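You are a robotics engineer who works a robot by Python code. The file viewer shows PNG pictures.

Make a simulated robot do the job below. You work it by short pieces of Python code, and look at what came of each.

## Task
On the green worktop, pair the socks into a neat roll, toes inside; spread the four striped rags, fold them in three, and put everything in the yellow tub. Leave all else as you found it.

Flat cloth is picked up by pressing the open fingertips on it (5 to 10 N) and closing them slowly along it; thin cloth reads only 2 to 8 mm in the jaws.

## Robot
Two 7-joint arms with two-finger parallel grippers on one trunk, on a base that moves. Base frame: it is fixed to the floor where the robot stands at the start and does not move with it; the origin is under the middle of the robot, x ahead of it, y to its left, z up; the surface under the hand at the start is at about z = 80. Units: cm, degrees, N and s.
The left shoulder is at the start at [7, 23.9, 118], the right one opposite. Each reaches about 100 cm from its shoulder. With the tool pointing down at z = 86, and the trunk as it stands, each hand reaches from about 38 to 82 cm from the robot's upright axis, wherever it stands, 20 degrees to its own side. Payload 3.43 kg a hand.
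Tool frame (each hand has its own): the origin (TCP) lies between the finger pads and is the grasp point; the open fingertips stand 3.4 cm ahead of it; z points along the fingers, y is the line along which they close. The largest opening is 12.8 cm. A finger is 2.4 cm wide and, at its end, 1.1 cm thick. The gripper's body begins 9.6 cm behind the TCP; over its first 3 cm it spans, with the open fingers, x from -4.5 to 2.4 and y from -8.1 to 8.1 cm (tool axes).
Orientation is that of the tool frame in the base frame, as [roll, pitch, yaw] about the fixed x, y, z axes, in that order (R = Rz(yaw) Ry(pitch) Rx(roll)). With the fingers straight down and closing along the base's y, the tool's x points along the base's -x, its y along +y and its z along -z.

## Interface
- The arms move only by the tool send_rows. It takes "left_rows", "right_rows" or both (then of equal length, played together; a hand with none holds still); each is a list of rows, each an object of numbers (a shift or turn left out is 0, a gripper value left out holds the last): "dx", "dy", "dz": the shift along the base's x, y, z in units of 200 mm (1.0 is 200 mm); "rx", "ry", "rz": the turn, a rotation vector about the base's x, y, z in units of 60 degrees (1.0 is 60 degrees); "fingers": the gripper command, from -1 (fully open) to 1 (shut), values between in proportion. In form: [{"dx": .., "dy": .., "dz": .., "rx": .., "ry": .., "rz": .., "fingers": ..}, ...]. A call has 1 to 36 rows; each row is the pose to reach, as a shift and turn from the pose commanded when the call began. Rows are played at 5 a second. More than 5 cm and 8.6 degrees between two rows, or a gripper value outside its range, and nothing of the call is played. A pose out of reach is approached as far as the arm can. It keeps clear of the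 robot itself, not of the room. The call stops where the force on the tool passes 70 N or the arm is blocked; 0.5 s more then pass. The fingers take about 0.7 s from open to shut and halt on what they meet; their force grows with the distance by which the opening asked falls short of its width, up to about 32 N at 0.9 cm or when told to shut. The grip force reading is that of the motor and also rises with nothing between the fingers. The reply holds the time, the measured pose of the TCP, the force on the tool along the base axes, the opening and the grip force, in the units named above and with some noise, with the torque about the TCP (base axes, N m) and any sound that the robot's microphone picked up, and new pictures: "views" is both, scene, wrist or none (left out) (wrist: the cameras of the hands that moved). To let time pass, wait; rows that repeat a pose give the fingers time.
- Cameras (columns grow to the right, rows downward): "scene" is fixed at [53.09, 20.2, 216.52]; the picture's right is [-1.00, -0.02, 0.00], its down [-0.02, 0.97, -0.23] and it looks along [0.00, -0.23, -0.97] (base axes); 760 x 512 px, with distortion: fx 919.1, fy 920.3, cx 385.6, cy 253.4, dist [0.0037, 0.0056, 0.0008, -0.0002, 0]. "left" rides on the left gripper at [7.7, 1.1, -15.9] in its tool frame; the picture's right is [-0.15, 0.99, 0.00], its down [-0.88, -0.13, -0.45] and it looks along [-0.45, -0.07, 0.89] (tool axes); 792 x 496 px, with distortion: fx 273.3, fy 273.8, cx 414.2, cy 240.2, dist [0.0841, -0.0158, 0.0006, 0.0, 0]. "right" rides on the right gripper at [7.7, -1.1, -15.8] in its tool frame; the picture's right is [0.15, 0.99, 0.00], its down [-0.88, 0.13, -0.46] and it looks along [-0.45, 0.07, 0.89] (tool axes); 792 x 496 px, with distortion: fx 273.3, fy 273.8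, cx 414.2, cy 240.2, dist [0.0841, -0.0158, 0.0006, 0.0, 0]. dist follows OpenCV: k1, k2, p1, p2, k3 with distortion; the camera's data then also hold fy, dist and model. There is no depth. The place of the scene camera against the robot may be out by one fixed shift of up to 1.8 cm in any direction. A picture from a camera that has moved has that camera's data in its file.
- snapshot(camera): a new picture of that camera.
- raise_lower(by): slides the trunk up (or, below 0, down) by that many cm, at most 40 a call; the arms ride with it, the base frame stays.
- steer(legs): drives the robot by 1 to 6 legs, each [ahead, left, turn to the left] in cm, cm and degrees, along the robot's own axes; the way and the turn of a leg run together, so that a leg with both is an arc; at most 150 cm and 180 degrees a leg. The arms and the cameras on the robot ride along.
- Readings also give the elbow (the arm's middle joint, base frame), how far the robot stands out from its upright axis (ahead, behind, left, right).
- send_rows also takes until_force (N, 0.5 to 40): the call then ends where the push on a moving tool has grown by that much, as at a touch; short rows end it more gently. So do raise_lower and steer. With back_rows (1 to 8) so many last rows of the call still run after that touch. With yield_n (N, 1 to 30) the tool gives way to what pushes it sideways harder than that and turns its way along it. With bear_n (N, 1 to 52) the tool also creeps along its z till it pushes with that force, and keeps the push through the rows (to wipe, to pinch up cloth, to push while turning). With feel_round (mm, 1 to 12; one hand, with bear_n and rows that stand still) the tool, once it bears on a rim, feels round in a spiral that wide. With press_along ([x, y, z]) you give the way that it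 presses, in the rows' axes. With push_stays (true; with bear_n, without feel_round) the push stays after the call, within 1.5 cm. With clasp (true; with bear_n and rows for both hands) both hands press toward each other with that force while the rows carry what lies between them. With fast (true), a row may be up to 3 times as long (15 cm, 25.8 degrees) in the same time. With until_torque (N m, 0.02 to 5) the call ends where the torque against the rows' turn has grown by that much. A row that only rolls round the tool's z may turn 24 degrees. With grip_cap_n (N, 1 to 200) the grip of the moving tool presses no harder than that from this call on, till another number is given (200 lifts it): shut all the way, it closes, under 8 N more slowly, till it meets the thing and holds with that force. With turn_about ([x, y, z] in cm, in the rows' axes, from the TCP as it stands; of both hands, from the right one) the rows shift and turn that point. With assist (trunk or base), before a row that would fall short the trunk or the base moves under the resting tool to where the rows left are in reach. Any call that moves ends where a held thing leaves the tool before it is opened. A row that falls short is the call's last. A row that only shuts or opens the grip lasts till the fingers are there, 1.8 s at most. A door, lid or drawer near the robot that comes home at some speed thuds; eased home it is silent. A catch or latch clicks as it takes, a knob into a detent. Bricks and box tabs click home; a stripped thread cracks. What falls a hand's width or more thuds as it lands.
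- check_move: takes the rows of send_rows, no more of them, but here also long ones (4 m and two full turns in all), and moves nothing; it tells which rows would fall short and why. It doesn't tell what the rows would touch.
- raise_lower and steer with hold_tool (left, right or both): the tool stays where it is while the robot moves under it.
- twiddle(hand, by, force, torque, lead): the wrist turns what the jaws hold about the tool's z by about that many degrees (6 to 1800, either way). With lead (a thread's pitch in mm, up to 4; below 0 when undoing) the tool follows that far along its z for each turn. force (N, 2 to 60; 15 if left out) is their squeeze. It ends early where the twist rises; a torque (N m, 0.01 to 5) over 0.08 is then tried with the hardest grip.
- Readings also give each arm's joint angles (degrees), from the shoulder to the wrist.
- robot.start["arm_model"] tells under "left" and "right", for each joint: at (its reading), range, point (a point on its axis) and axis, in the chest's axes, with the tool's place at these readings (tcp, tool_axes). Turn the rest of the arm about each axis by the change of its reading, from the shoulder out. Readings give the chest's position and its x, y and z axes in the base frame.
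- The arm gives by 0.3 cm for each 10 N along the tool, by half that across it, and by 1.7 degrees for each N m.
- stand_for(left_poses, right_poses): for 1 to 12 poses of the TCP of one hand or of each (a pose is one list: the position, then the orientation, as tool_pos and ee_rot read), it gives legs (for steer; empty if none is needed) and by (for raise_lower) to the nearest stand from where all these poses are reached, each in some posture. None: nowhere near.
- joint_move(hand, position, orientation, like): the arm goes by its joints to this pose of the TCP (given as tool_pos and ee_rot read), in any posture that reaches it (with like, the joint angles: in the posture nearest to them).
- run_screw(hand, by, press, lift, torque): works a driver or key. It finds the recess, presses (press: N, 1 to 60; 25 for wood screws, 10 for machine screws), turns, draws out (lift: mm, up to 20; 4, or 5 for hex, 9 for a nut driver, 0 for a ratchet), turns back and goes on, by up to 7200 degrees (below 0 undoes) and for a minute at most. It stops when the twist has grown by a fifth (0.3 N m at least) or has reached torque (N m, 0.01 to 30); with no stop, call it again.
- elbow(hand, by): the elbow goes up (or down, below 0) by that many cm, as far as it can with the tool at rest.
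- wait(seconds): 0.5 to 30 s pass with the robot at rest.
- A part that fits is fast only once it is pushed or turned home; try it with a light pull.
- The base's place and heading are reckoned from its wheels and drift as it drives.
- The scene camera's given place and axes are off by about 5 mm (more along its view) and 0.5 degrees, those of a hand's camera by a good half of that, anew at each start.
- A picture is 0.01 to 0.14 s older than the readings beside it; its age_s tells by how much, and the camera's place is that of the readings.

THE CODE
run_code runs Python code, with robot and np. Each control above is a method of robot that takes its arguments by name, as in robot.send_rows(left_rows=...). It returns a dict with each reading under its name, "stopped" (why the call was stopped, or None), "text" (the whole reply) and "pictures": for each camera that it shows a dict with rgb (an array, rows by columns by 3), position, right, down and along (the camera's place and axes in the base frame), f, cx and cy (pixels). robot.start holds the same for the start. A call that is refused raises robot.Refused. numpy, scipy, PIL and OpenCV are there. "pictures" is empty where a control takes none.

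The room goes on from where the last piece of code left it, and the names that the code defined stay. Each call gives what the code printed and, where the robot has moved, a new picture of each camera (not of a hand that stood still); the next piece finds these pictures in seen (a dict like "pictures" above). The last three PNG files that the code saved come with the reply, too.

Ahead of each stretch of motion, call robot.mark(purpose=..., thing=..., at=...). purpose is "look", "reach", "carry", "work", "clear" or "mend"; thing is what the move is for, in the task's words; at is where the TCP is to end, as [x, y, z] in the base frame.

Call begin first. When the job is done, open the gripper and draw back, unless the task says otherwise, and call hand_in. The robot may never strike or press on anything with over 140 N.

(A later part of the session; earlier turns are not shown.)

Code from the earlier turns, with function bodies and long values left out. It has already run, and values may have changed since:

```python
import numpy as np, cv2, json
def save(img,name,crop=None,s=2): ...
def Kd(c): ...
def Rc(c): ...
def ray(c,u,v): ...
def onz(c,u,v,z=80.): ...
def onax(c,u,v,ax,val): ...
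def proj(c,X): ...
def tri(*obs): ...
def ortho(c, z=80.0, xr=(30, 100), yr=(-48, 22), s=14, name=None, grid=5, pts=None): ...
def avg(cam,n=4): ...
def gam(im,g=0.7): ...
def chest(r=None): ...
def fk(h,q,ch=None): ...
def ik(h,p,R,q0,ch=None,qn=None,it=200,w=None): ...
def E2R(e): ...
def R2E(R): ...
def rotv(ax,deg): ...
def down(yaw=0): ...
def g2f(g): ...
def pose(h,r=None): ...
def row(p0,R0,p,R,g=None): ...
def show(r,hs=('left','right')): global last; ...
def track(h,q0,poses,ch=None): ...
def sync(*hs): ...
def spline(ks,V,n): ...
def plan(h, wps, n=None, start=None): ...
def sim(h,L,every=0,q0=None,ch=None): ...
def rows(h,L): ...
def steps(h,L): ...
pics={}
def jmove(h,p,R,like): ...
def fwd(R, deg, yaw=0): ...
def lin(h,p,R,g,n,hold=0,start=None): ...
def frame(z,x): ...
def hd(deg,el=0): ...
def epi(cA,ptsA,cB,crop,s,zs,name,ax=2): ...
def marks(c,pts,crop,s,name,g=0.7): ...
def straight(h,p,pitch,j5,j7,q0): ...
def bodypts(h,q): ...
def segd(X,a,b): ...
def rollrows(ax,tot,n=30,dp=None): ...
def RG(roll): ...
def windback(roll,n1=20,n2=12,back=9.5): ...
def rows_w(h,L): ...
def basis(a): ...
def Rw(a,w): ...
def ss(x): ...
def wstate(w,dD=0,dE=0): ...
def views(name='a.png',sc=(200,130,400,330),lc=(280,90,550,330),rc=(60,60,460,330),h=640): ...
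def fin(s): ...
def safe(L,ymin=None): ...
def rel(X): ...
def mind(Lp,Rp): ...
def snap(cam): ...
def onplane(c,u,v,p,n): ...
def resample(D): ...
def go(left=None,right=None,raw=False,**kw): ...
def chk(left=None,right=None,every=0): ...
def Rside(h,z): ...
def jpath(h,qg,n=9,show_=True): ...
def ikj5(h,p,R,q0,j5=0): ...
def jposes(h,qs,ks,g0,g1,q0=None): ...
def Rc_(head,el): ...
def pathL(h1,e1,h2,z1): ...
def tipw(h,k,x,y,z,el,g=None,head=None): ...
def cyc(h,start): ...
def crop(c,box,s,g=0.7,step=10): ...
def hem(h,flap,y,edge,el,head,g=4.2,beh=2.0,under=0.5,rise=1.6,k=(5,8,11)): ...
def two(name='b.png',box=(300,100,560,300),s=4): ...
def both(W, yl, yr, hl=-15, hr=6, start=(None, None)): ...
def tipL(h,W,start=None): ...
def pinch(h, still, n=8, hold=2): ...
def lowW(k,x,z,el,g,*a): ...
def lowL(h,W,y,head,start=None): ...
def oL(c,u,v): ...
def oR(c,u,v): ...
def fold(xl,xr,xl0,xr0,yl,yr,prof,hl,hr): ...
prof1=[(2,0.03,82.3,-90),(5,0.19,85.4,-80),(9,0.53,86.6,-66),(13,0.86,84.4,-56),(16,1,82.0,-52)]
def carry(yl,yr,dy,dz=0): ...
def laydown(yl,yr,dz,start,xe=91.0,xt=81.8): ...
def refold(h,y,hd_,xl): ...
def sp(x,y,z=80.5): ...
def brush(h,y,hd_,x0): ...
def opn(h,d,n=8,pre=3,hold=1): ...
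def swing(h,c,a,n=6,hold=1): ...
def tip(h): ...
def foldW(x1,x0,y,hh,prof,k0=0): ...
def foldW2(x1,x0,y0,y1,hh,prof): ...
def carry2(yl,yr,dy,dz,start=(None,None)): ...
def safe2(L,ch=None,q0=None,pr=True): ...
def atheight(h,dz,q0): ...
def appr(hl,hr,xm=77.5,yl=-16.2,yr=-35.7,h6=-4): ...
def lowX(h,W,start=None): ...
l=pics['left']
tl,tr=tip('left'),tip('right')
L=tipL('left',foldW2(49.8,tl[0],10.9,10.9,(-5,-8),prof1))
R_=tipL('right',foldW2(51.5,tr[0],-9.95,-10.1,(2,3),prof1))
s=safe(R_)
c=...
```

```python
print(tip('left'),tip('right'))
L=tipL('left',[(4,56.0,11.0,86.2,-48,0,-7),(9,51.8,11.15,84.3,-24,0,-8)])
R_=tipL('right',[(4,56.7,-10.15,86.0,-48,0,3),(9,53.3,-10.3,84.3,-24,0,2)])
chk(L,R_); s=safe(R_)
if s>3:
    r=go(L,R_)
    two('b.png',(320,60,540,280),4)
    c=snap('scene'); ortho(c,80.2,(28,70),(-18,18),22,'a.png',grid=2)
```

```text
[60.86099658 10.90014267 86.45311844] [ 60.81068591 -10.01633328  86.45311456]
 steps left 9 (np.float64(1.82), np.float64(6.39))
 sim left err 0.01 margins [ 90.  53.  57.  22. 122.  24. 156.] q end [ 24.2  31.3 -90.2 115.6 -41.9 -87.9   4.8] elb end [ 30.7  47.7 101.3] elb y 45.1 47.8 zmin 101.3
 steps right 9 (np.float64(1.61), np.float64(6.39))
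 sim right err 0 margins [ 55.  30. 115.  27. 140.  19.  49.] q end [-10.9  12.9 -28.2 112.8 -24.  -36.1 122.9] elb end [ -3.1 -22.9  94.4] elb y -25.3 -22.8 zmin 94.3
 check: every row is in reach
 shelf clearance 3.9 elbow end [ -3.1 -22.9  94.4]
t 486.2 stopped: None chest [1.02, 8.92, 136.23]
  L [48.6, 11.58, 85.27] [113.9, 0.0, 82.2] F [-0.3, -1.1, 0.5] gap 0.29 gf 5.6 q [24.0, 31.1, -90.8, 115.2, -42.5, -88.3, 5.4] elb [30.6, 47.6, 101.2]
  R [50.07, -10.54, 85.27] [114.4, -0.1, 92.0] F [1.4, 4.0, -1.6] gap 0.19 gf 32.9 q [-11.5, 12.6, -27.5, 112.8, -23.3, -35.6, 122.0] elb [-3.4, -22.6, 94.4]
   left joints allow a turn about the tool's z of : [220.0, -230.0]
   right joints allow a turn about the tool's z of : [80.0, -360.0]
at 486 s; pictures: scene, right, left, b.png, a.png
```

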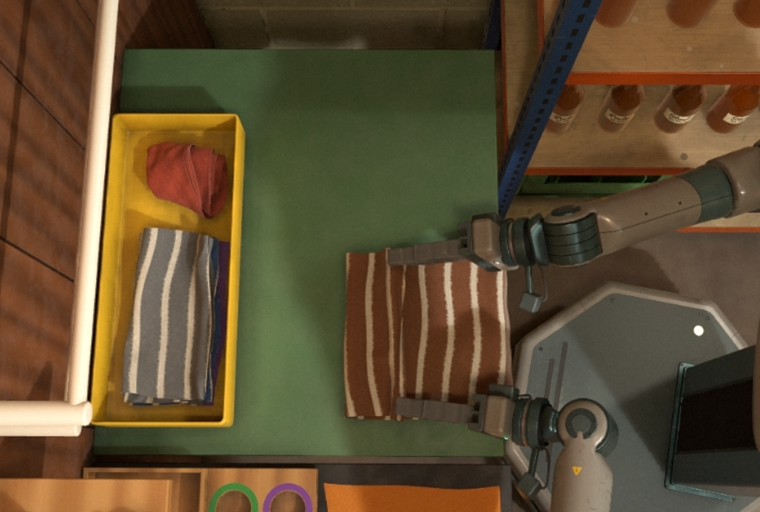

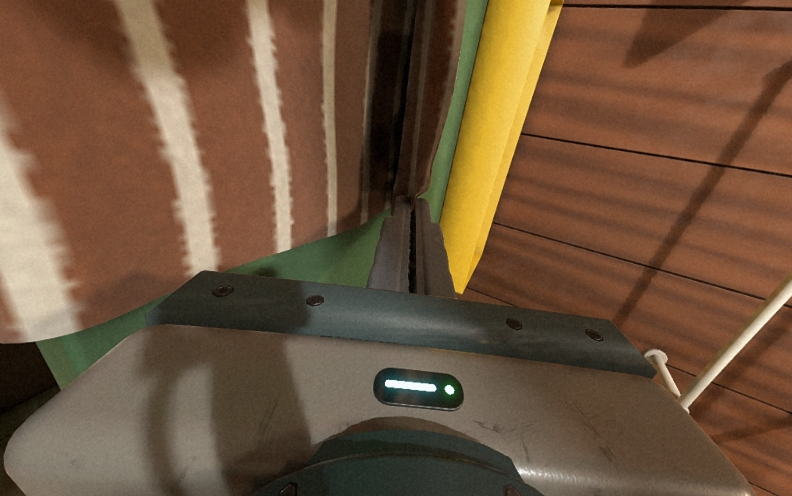

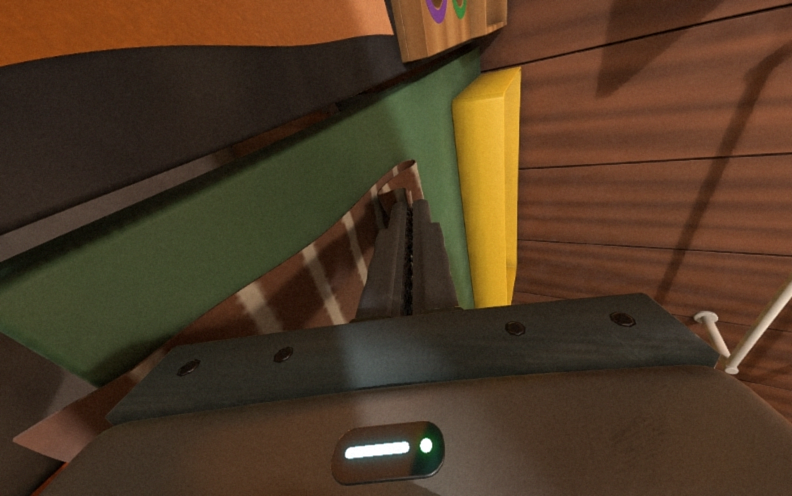

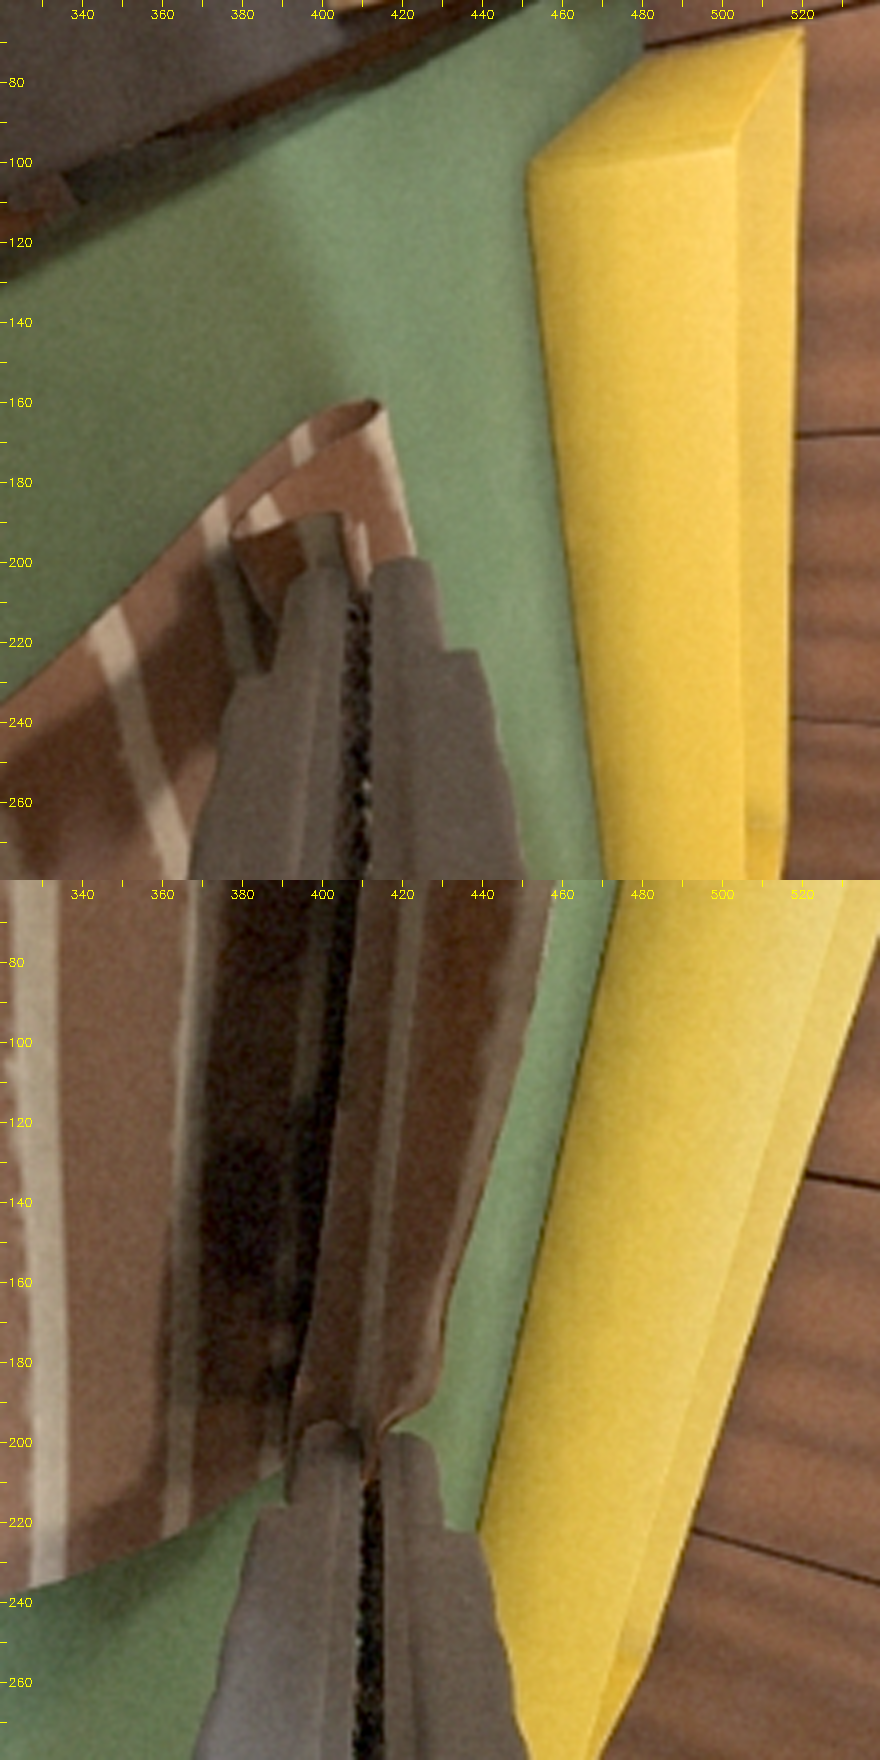

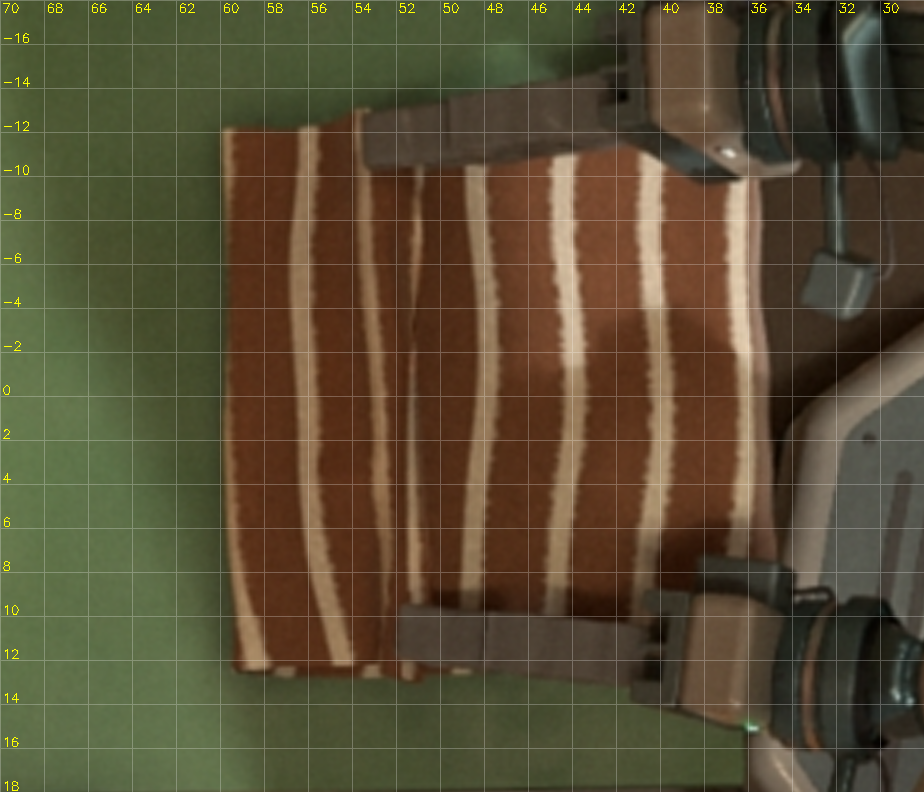

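```python
L=tipL('left',[(5,49.5,11.1,82.2,-30,0,-8)]); R_=tipL('right',[(5,51.3,-10.25,82.2,-30,0,2)])
chk(L,R_); s=safe(R_)
if s>3:
    r=go(L,R_)
    two('b.png',(320,60,540,280),4)
    c=snap('scene'); ortho(c,80.2,(28,70),(-18,18),22,'a.png',grid=2)
```

```text
steps left 5 (np.float64(0.74), np.float64(1.6))
 sim left err 0.01 margins [ 89.  54.  56.  27. 123.  26. 167.] q end [ 23.4  30.9 -90.2 116.6 -36.5 -88.5   3.8] elb end [ 30.   47.5 101.1] elb y 47.5 47.7 zmin 101.1
 steps right 5 (np.float64(0.68), np.float64(1.6))
 sim right err 0.01 margins [ 55.  36. 118.  30. 141.  73.  50.] q end [-11.2  13.8 -29.1 113.9 -19.8 -42.2 120.4] elb end [ -3.5 -23.4  94.5] elb y -23.4 -22.7 zmin 94.3
 check: every row is in reach
 shelf clearance 5.7 elbow end [ -3.5 -23.4  94.5]
t 488.1 stopped: None chest [1.0, 8.93, 136.21]
  L [46.41, 11.54, 83.49] [120.1, 0.0, 82.1] F [0.2, -0.3, 0.4] gap 0.29 gf 6.4 q [22.7, 30.8, -90.2, 116.6, -37.5, -88.7, 3.8] elb [29.8, 47.5, 100.7]
  R [48.22, -10.49, 83.47] [120.4, -0.3, 92.1] F [0.0, 3.6, -1.5] gap 0.19 gf 31.8 q [-11.5, 14.5, -29.4, 114.2, -19.9, -42.0, 121.3] elb [-3.7, -23.9, 94.6]
   left joints allow a turn about the tool's z of : [220.0, -230.0]
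   right joints allow a turn about the tool's z of : [80.0, -360.0]
at 488 s; pictures: scene, right, left, b.png, a.png
```

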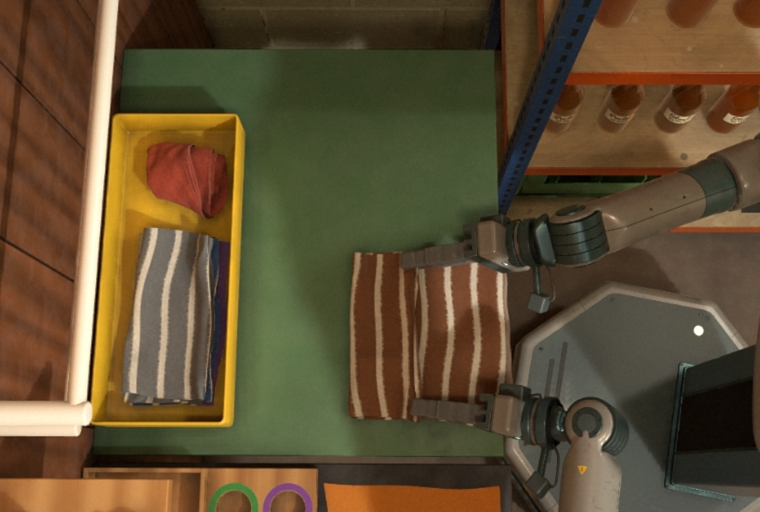

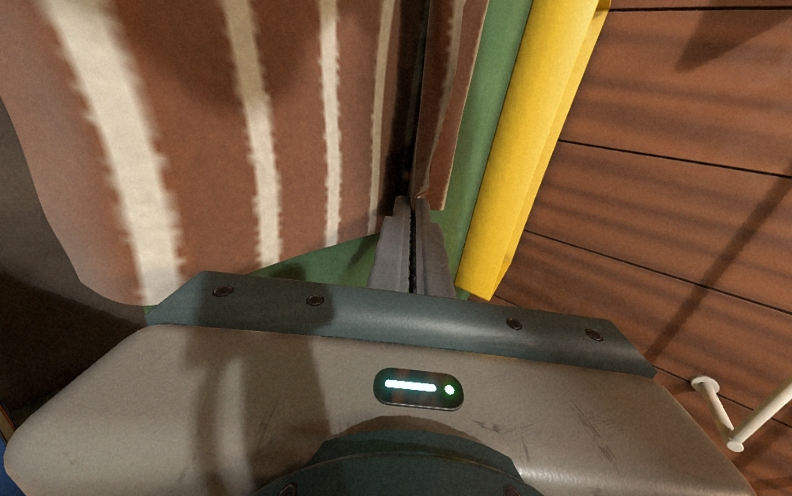

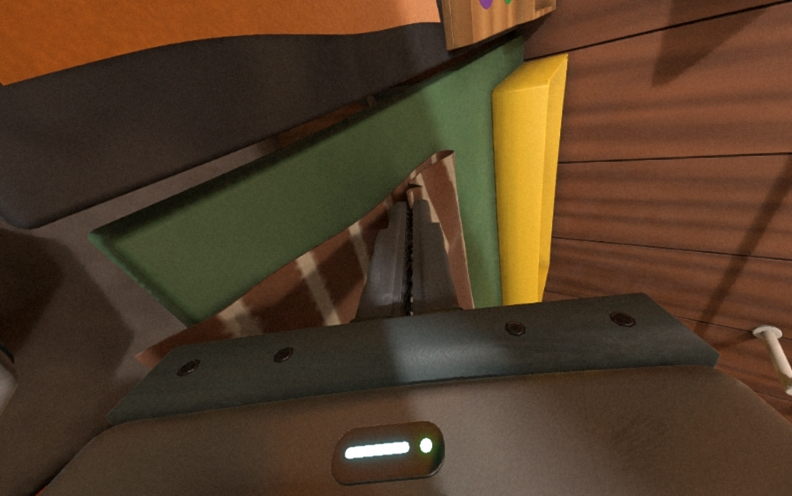

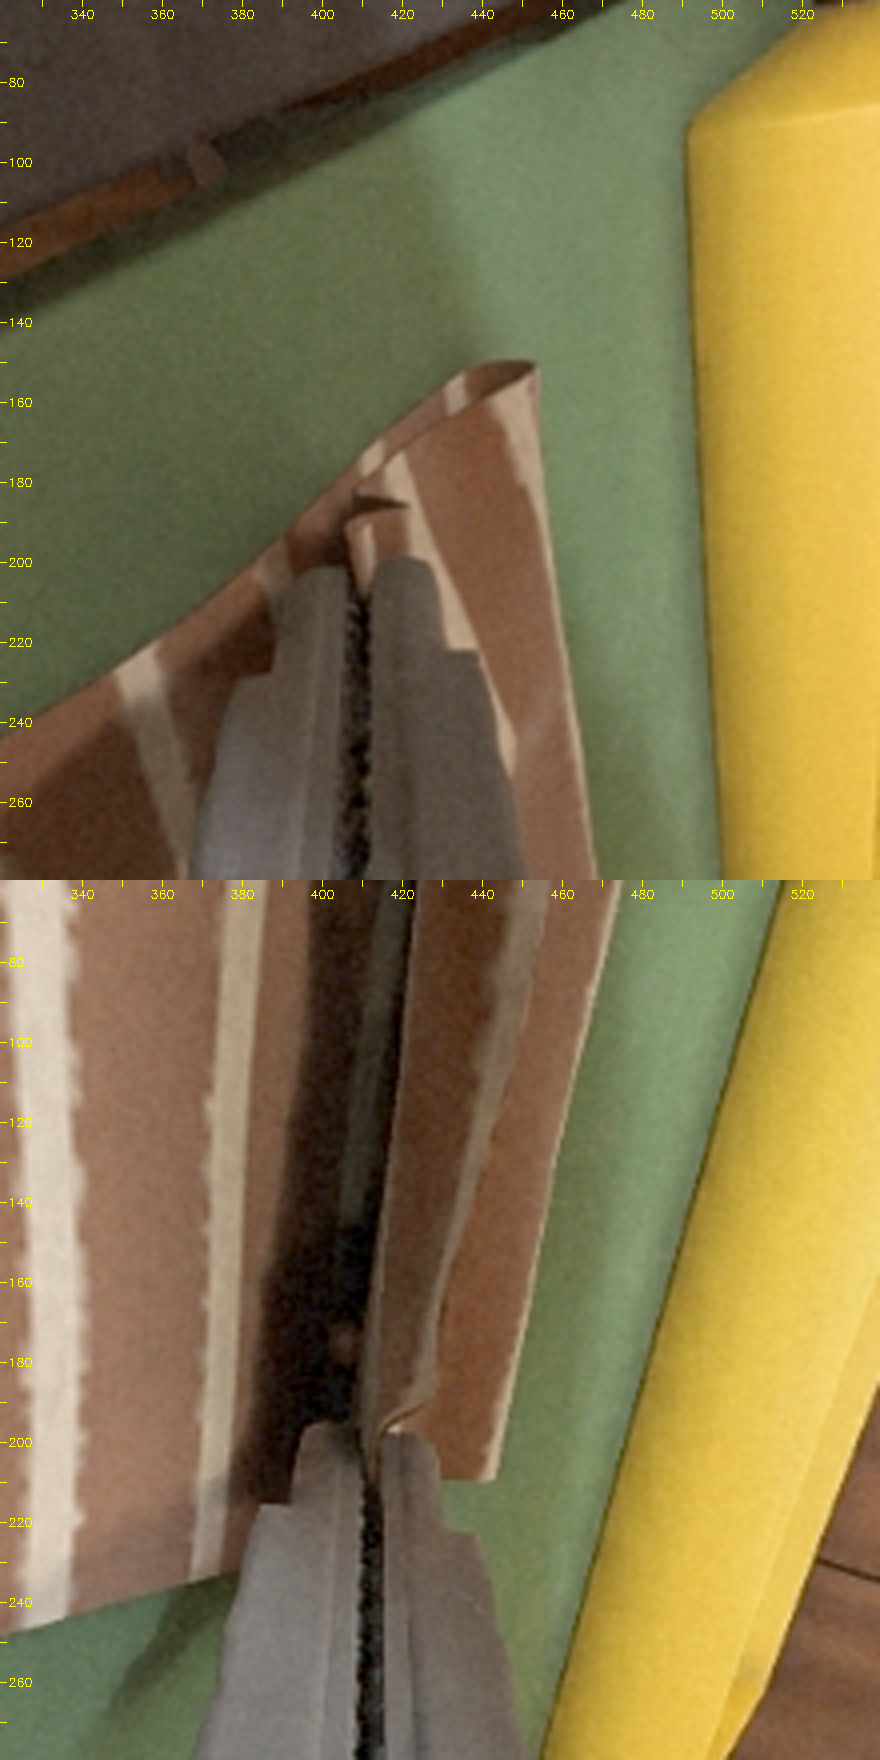

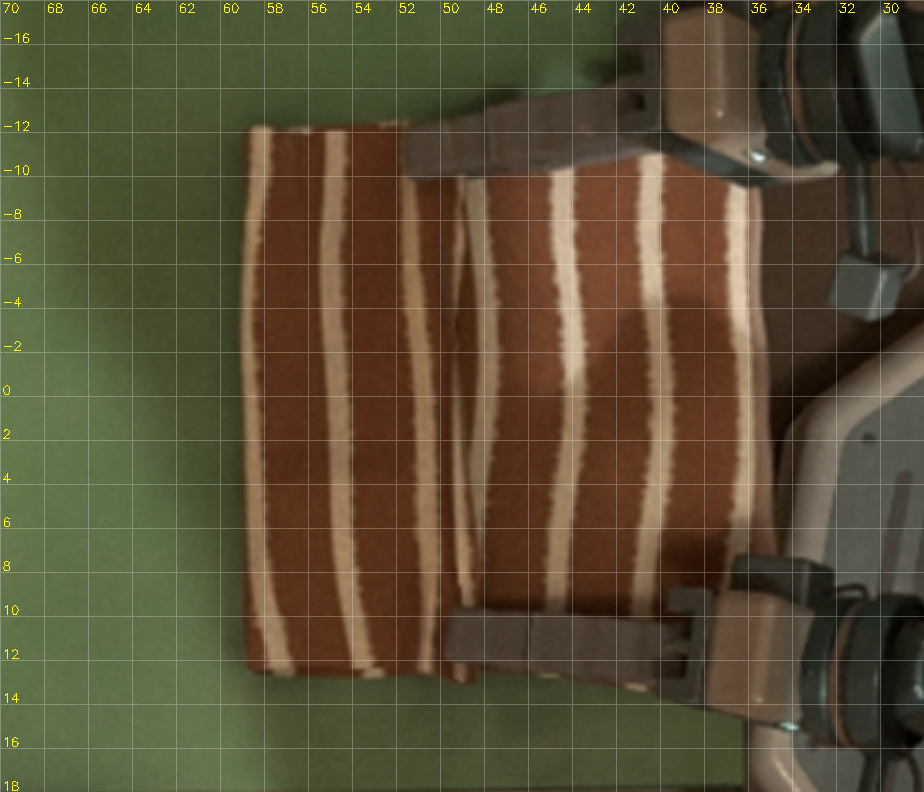

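```python
L=lowX('left',[(3,49.4,11.1,81.8,-31,2.6,-8),(7,46.2,11.3,81.7,-33,3.6,-8),(10,45.2,11.3,84.0,-45,3.8,-7)])
R_=lowX('right',[(3,51.2,-10.25,81.8,-31,2.6,2),(7,46.8,-10.3,81.7,-33,3.6,2),(10,45.6,-10.3,84.0,-45,3.8,3)])
chk(L,R_); s=safe(R_)
if s>3:
    robot.mark(purpose='clear',thing='brown striped rag',at=[float(v) for v in L[-1][0]])
    r=go(L,R_)
    two('b.png',(320,60,540,280),4)
    c=snap('scene'); ortho(c,80.2,(28,70),(-18,18),22,'a.png',grid=2)
```

```text
steps left 10 (np.float64(1.21), np.float64(5.37))
 sim left err 0.01 margins [ 89.  53.  57.  15. 128.  16. 167.] q end [ 25.5  30.4 -83.7 129.1 -16.4 -98.9  -5.4] elb end [ 31.6  46.9 101.7] elb y 46.9 47.7 zmin 100.9
 steps right 10 (np.float64(1.37), np.float64(5.37))
 sim right err 0.01 margins [ 52.  37. 116.  16. 144.  44.  51.] q end [ -7.   16.6 -31.5 127.8  -7.2 -71.5 114.4] elb end [ -0.9 -25.9  94.7] elb y -25.9 -23.8 zmin 94.4
 check: every row is in reach
 shelf clearance 3.4 elbow end [ -0.9 -25.9  94.7]
t 490.8 stopped: None chest [1.0, 8.92, 136.26]
  L [43.97, 11.48, 87.62] [134.9, -0.1, 83.1] F [-0.1, 0.1, -0.8] gap 3.88 gf 0.1 q [24.9, 30.3, -84.4, 129.1, -17.8, -99.1, -5.1] elb [31.5, 46.9, 101.4]
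  R [44.37, -10.44, 87.64] [135.3, -0.2, 92.8] F [1.3, 1.9, -1.9] gap 3.86 gf 0.1 q [-7.9, 16.6, -31.3, 128.1, -7.6, -71.1, 114.5] elb [-1.3, -25.8, 94.8]
   left joints allow a turn about the tool's z of : [230.0, -200.0]
   right joints allow a turn about the tool's z of : [70.0, -360.0]
at 491 s; pictures: scene, right, left, b.png, a.png
```

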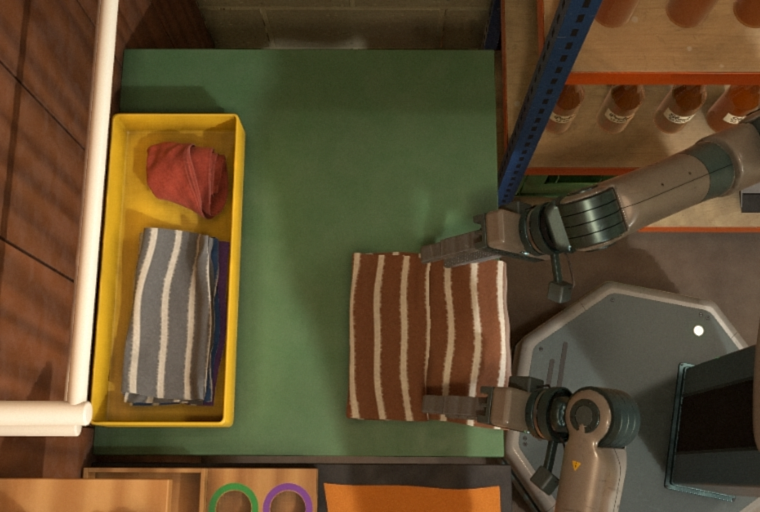

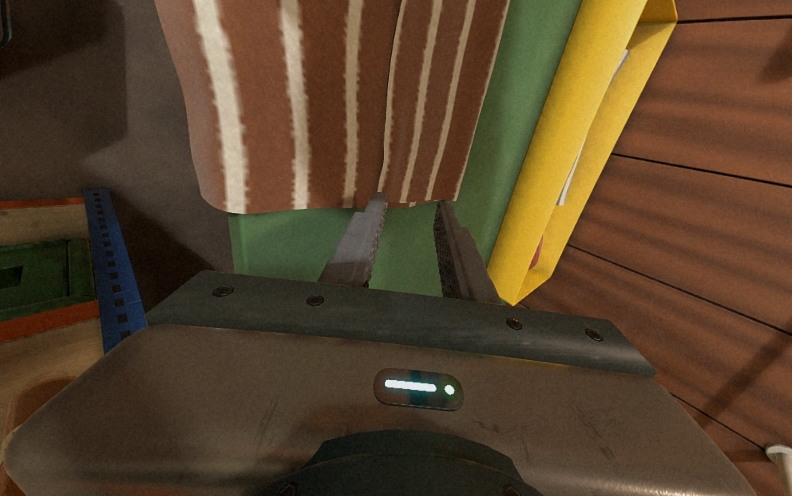

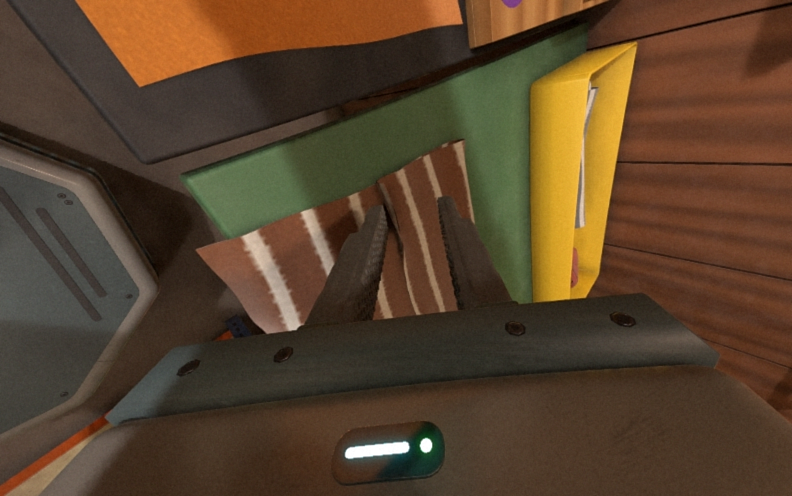

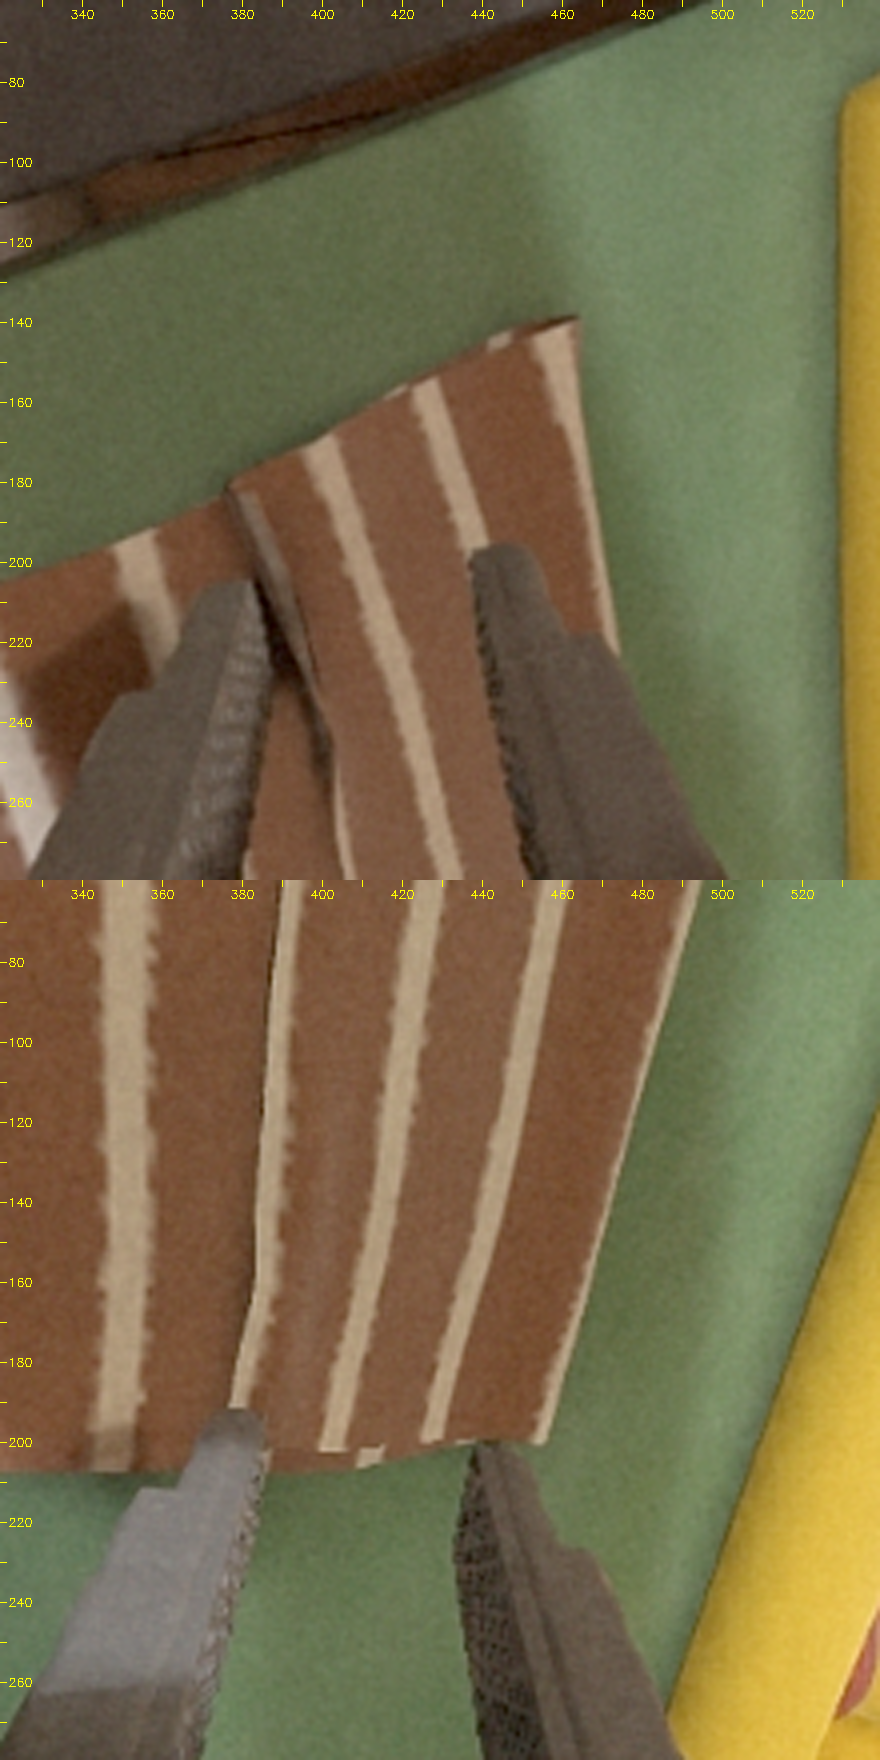

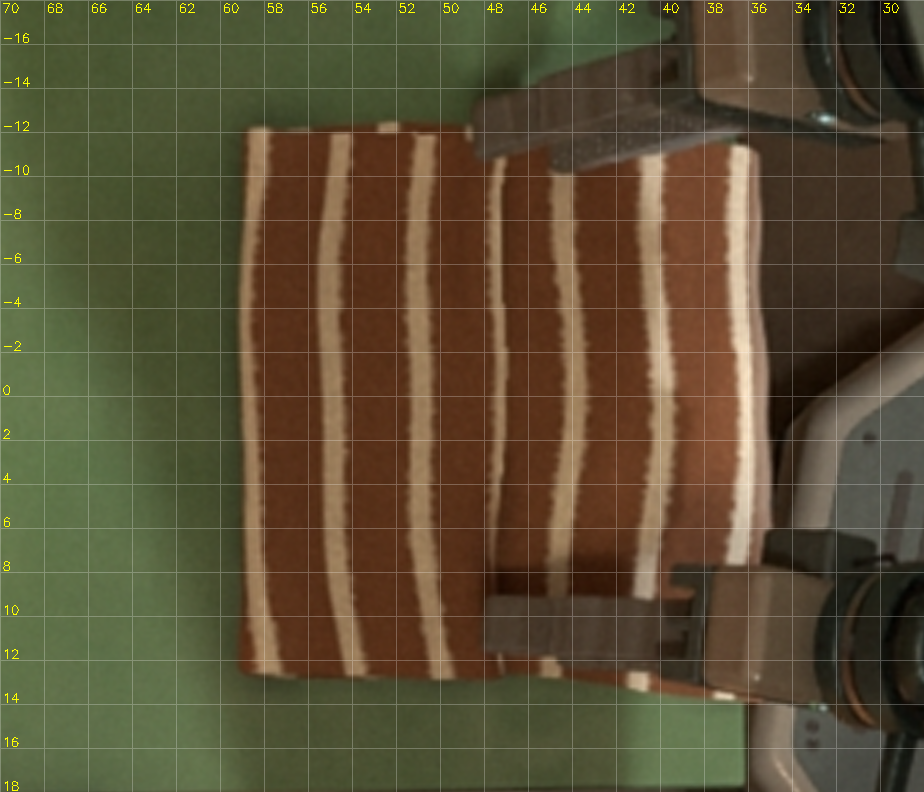

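```python
L=tipL('left',[(5,52.5,11.0,85.6,-66,3.8,-4),(10,57.4,10.8,83.2,-88,3.8,-1),(14,57.7,10.8,80.9,-92.6,3.8,-1)])
R_=tipL('right',[(5,52.5,-10.3,85.6,-66,3.8,3),(10,57.2,-10.3,83.2,-88,3.8,2),(14,57.5,-10.3,80.9,-92.8,3.8,2)])
chk(L,R_); s=safe(R_)
if s>3:
    robot.mark(purpose='reach',thing='brown striped rag',at=[float(v) for v in L[-1][0]])
    r=go(L,R_)
    two('b.png',(300,120,500,280),4)
    c=snap('scene'); ortho(c,80.2,(28,70),(-18,18),22,'a.png',grid=2)
```

```text
steps left 14 (np.float64(1.69), np.float64(5.29))
 sim left err 0.01 margins [ 92.  46.  65.  15. 116.  16. 145.] q end [ 41.4  22.5 -59.6  90.2  48.4 -96.5 -27.3] elb end [ 41.7  39.9 107. ] elb y 39.9 46.7 zmin 102.1
 steps right 14 (np.float64(1.59), np.float64(5.21))
 sim right err 0 margins [ 61.  24. 116.  17. 148.   4.  59.] q end [  30.2    1.1  -26.9   80.7   15.6 -110.1  105.8] elb end [ 27.  -19.4 100.8] elb y -25.6 -19.4 zmin 94.4
 check: every row is in reach
 shelf clearance 3.6 elbow end [ 27.  -19.4 100.8]
t 494.1 stopped: None chest [1.3, 8.91, 136.22]
  L [57.71, 10.85, 83.9] [-177.4, -0.1, 88.9] F [-0.2, -0.3, 1.2] gap 3.88 gf 0.2 q [40.4, 22.6, -58.9, 91.9, 47.3, -97.3, -26.8] elb [41.5, 40.1, 106.4]
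  R [57.52, -10.35, 83.85] [-176.9, 0.0, 91.9] F [-0.6, 0.0, -0.9] gap 3.86 gf 0.1 q [29.4, 1.4, -26.9, 82.3, 15.5, -110.7, 106.2] elb [26.7, -19.6, 100.3]
   left joints allow a turn about the tool's z of : [160.0, -220.0]
   right joints allow a turn about the tool's z of : [70.0, -310.0]
at 494 s; pictures: scene, right, left, b.png, a.png
```

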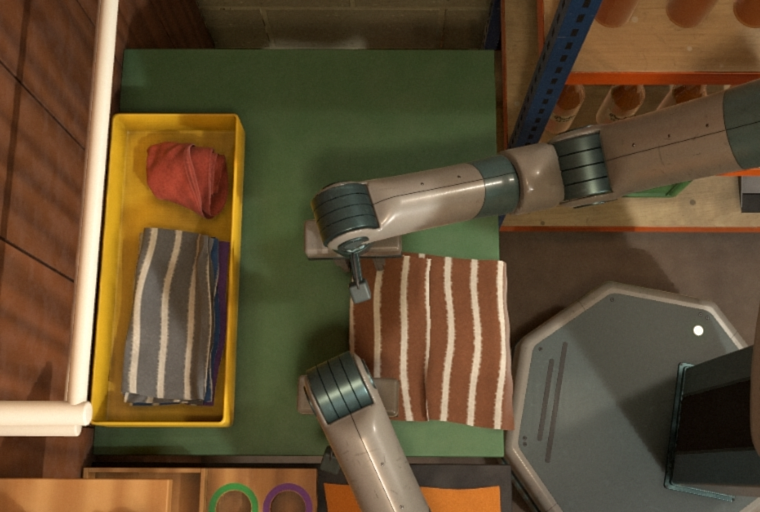

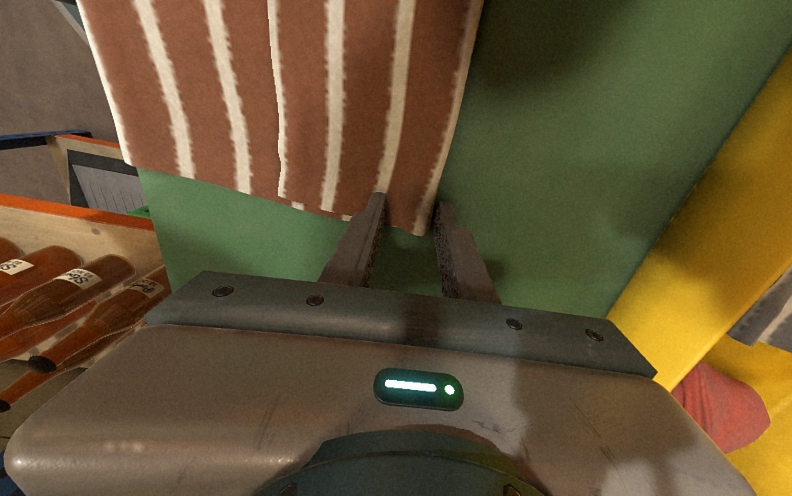

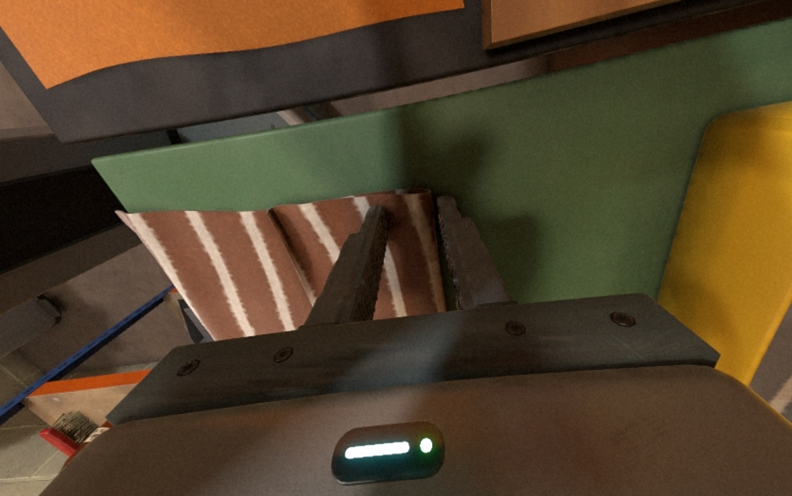

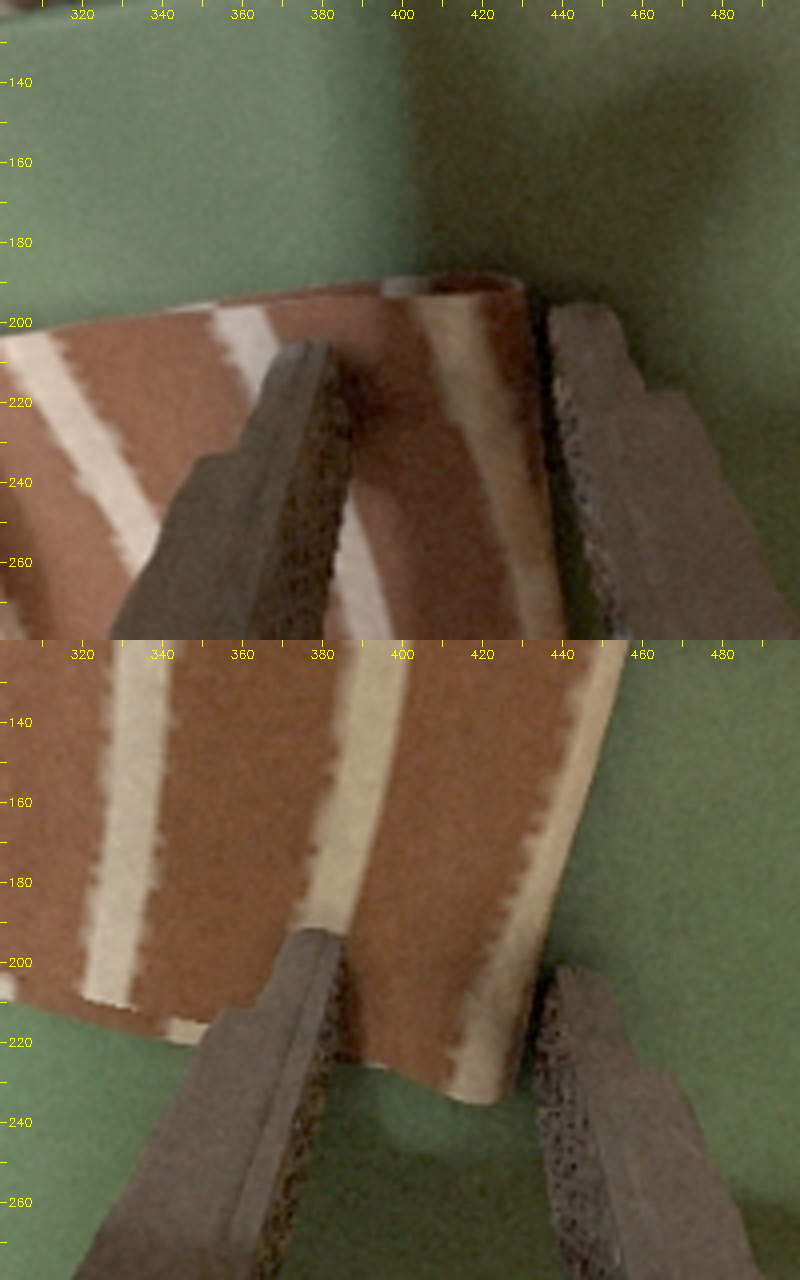

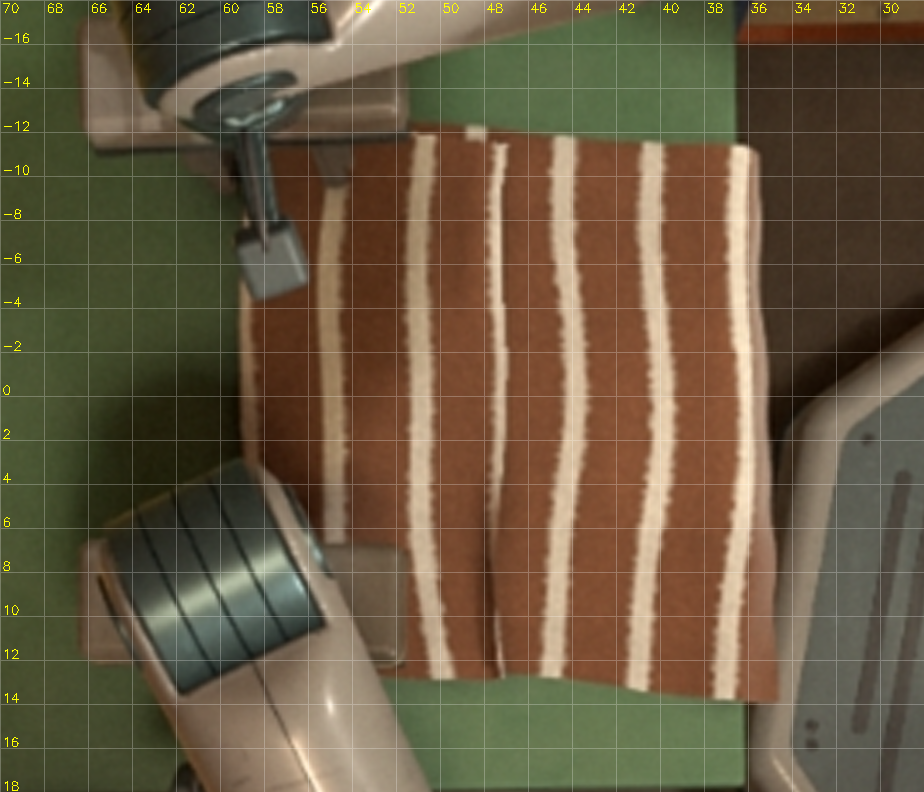

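```python
robot.mark(purpose='work',thing='brown striped rag',at=[55.8,10.8,83.7])
r=go([L[-1]]*2+pinch('left',-1),[R_[-1]]*2+pinch('right',-1),bear_n=7)
two('b.png',(300,120,500,280),4)
c=snap('scene'); ortho(c,80.2,(28,70),(-18,18),22,'a.png',grid=2)
print(tip('left'),tip('right'))
```

```text
t 497.4 stopped: None chest [1.19, 8.94, 136.22]
  L [55.85, 10.82, 83.6] [-177.5, 0.1, 89.0] F [1.8, -1.2, 6.5] gap 0.27 gf 31.6 q [38.8, 23.2, -59.3, 94.8, 46.6, -97.6, -24.9] elb [40.6, 40.7, 105.8]
  R [55.69, -10.38, 83.63] [-176.9, 0.0, 91.9] F [1.4, 1.5, 5.7] gap 0.86 gf 10.1 q [27.0, 2.1, -26.9, 85.9, 15.2, -111.9, 106.5] elb [25.2, -19.8, 99.4]
   left_mean force : [1.79, -1.29, 6.74]
   right_mean force : [1.44, 1.33, 6.47]
   left joints allow a turn about the tool's z of : [160.0, -230.0]
   right joints allow a turn about the tool's z of : [60.0, -320.0]
[55.7016132  10.81666073 80.20324122] [ 55.50623312 -10.38609618  80.23497532]
at 497 s; pictures: scene, right, left, b.png, a.png
```

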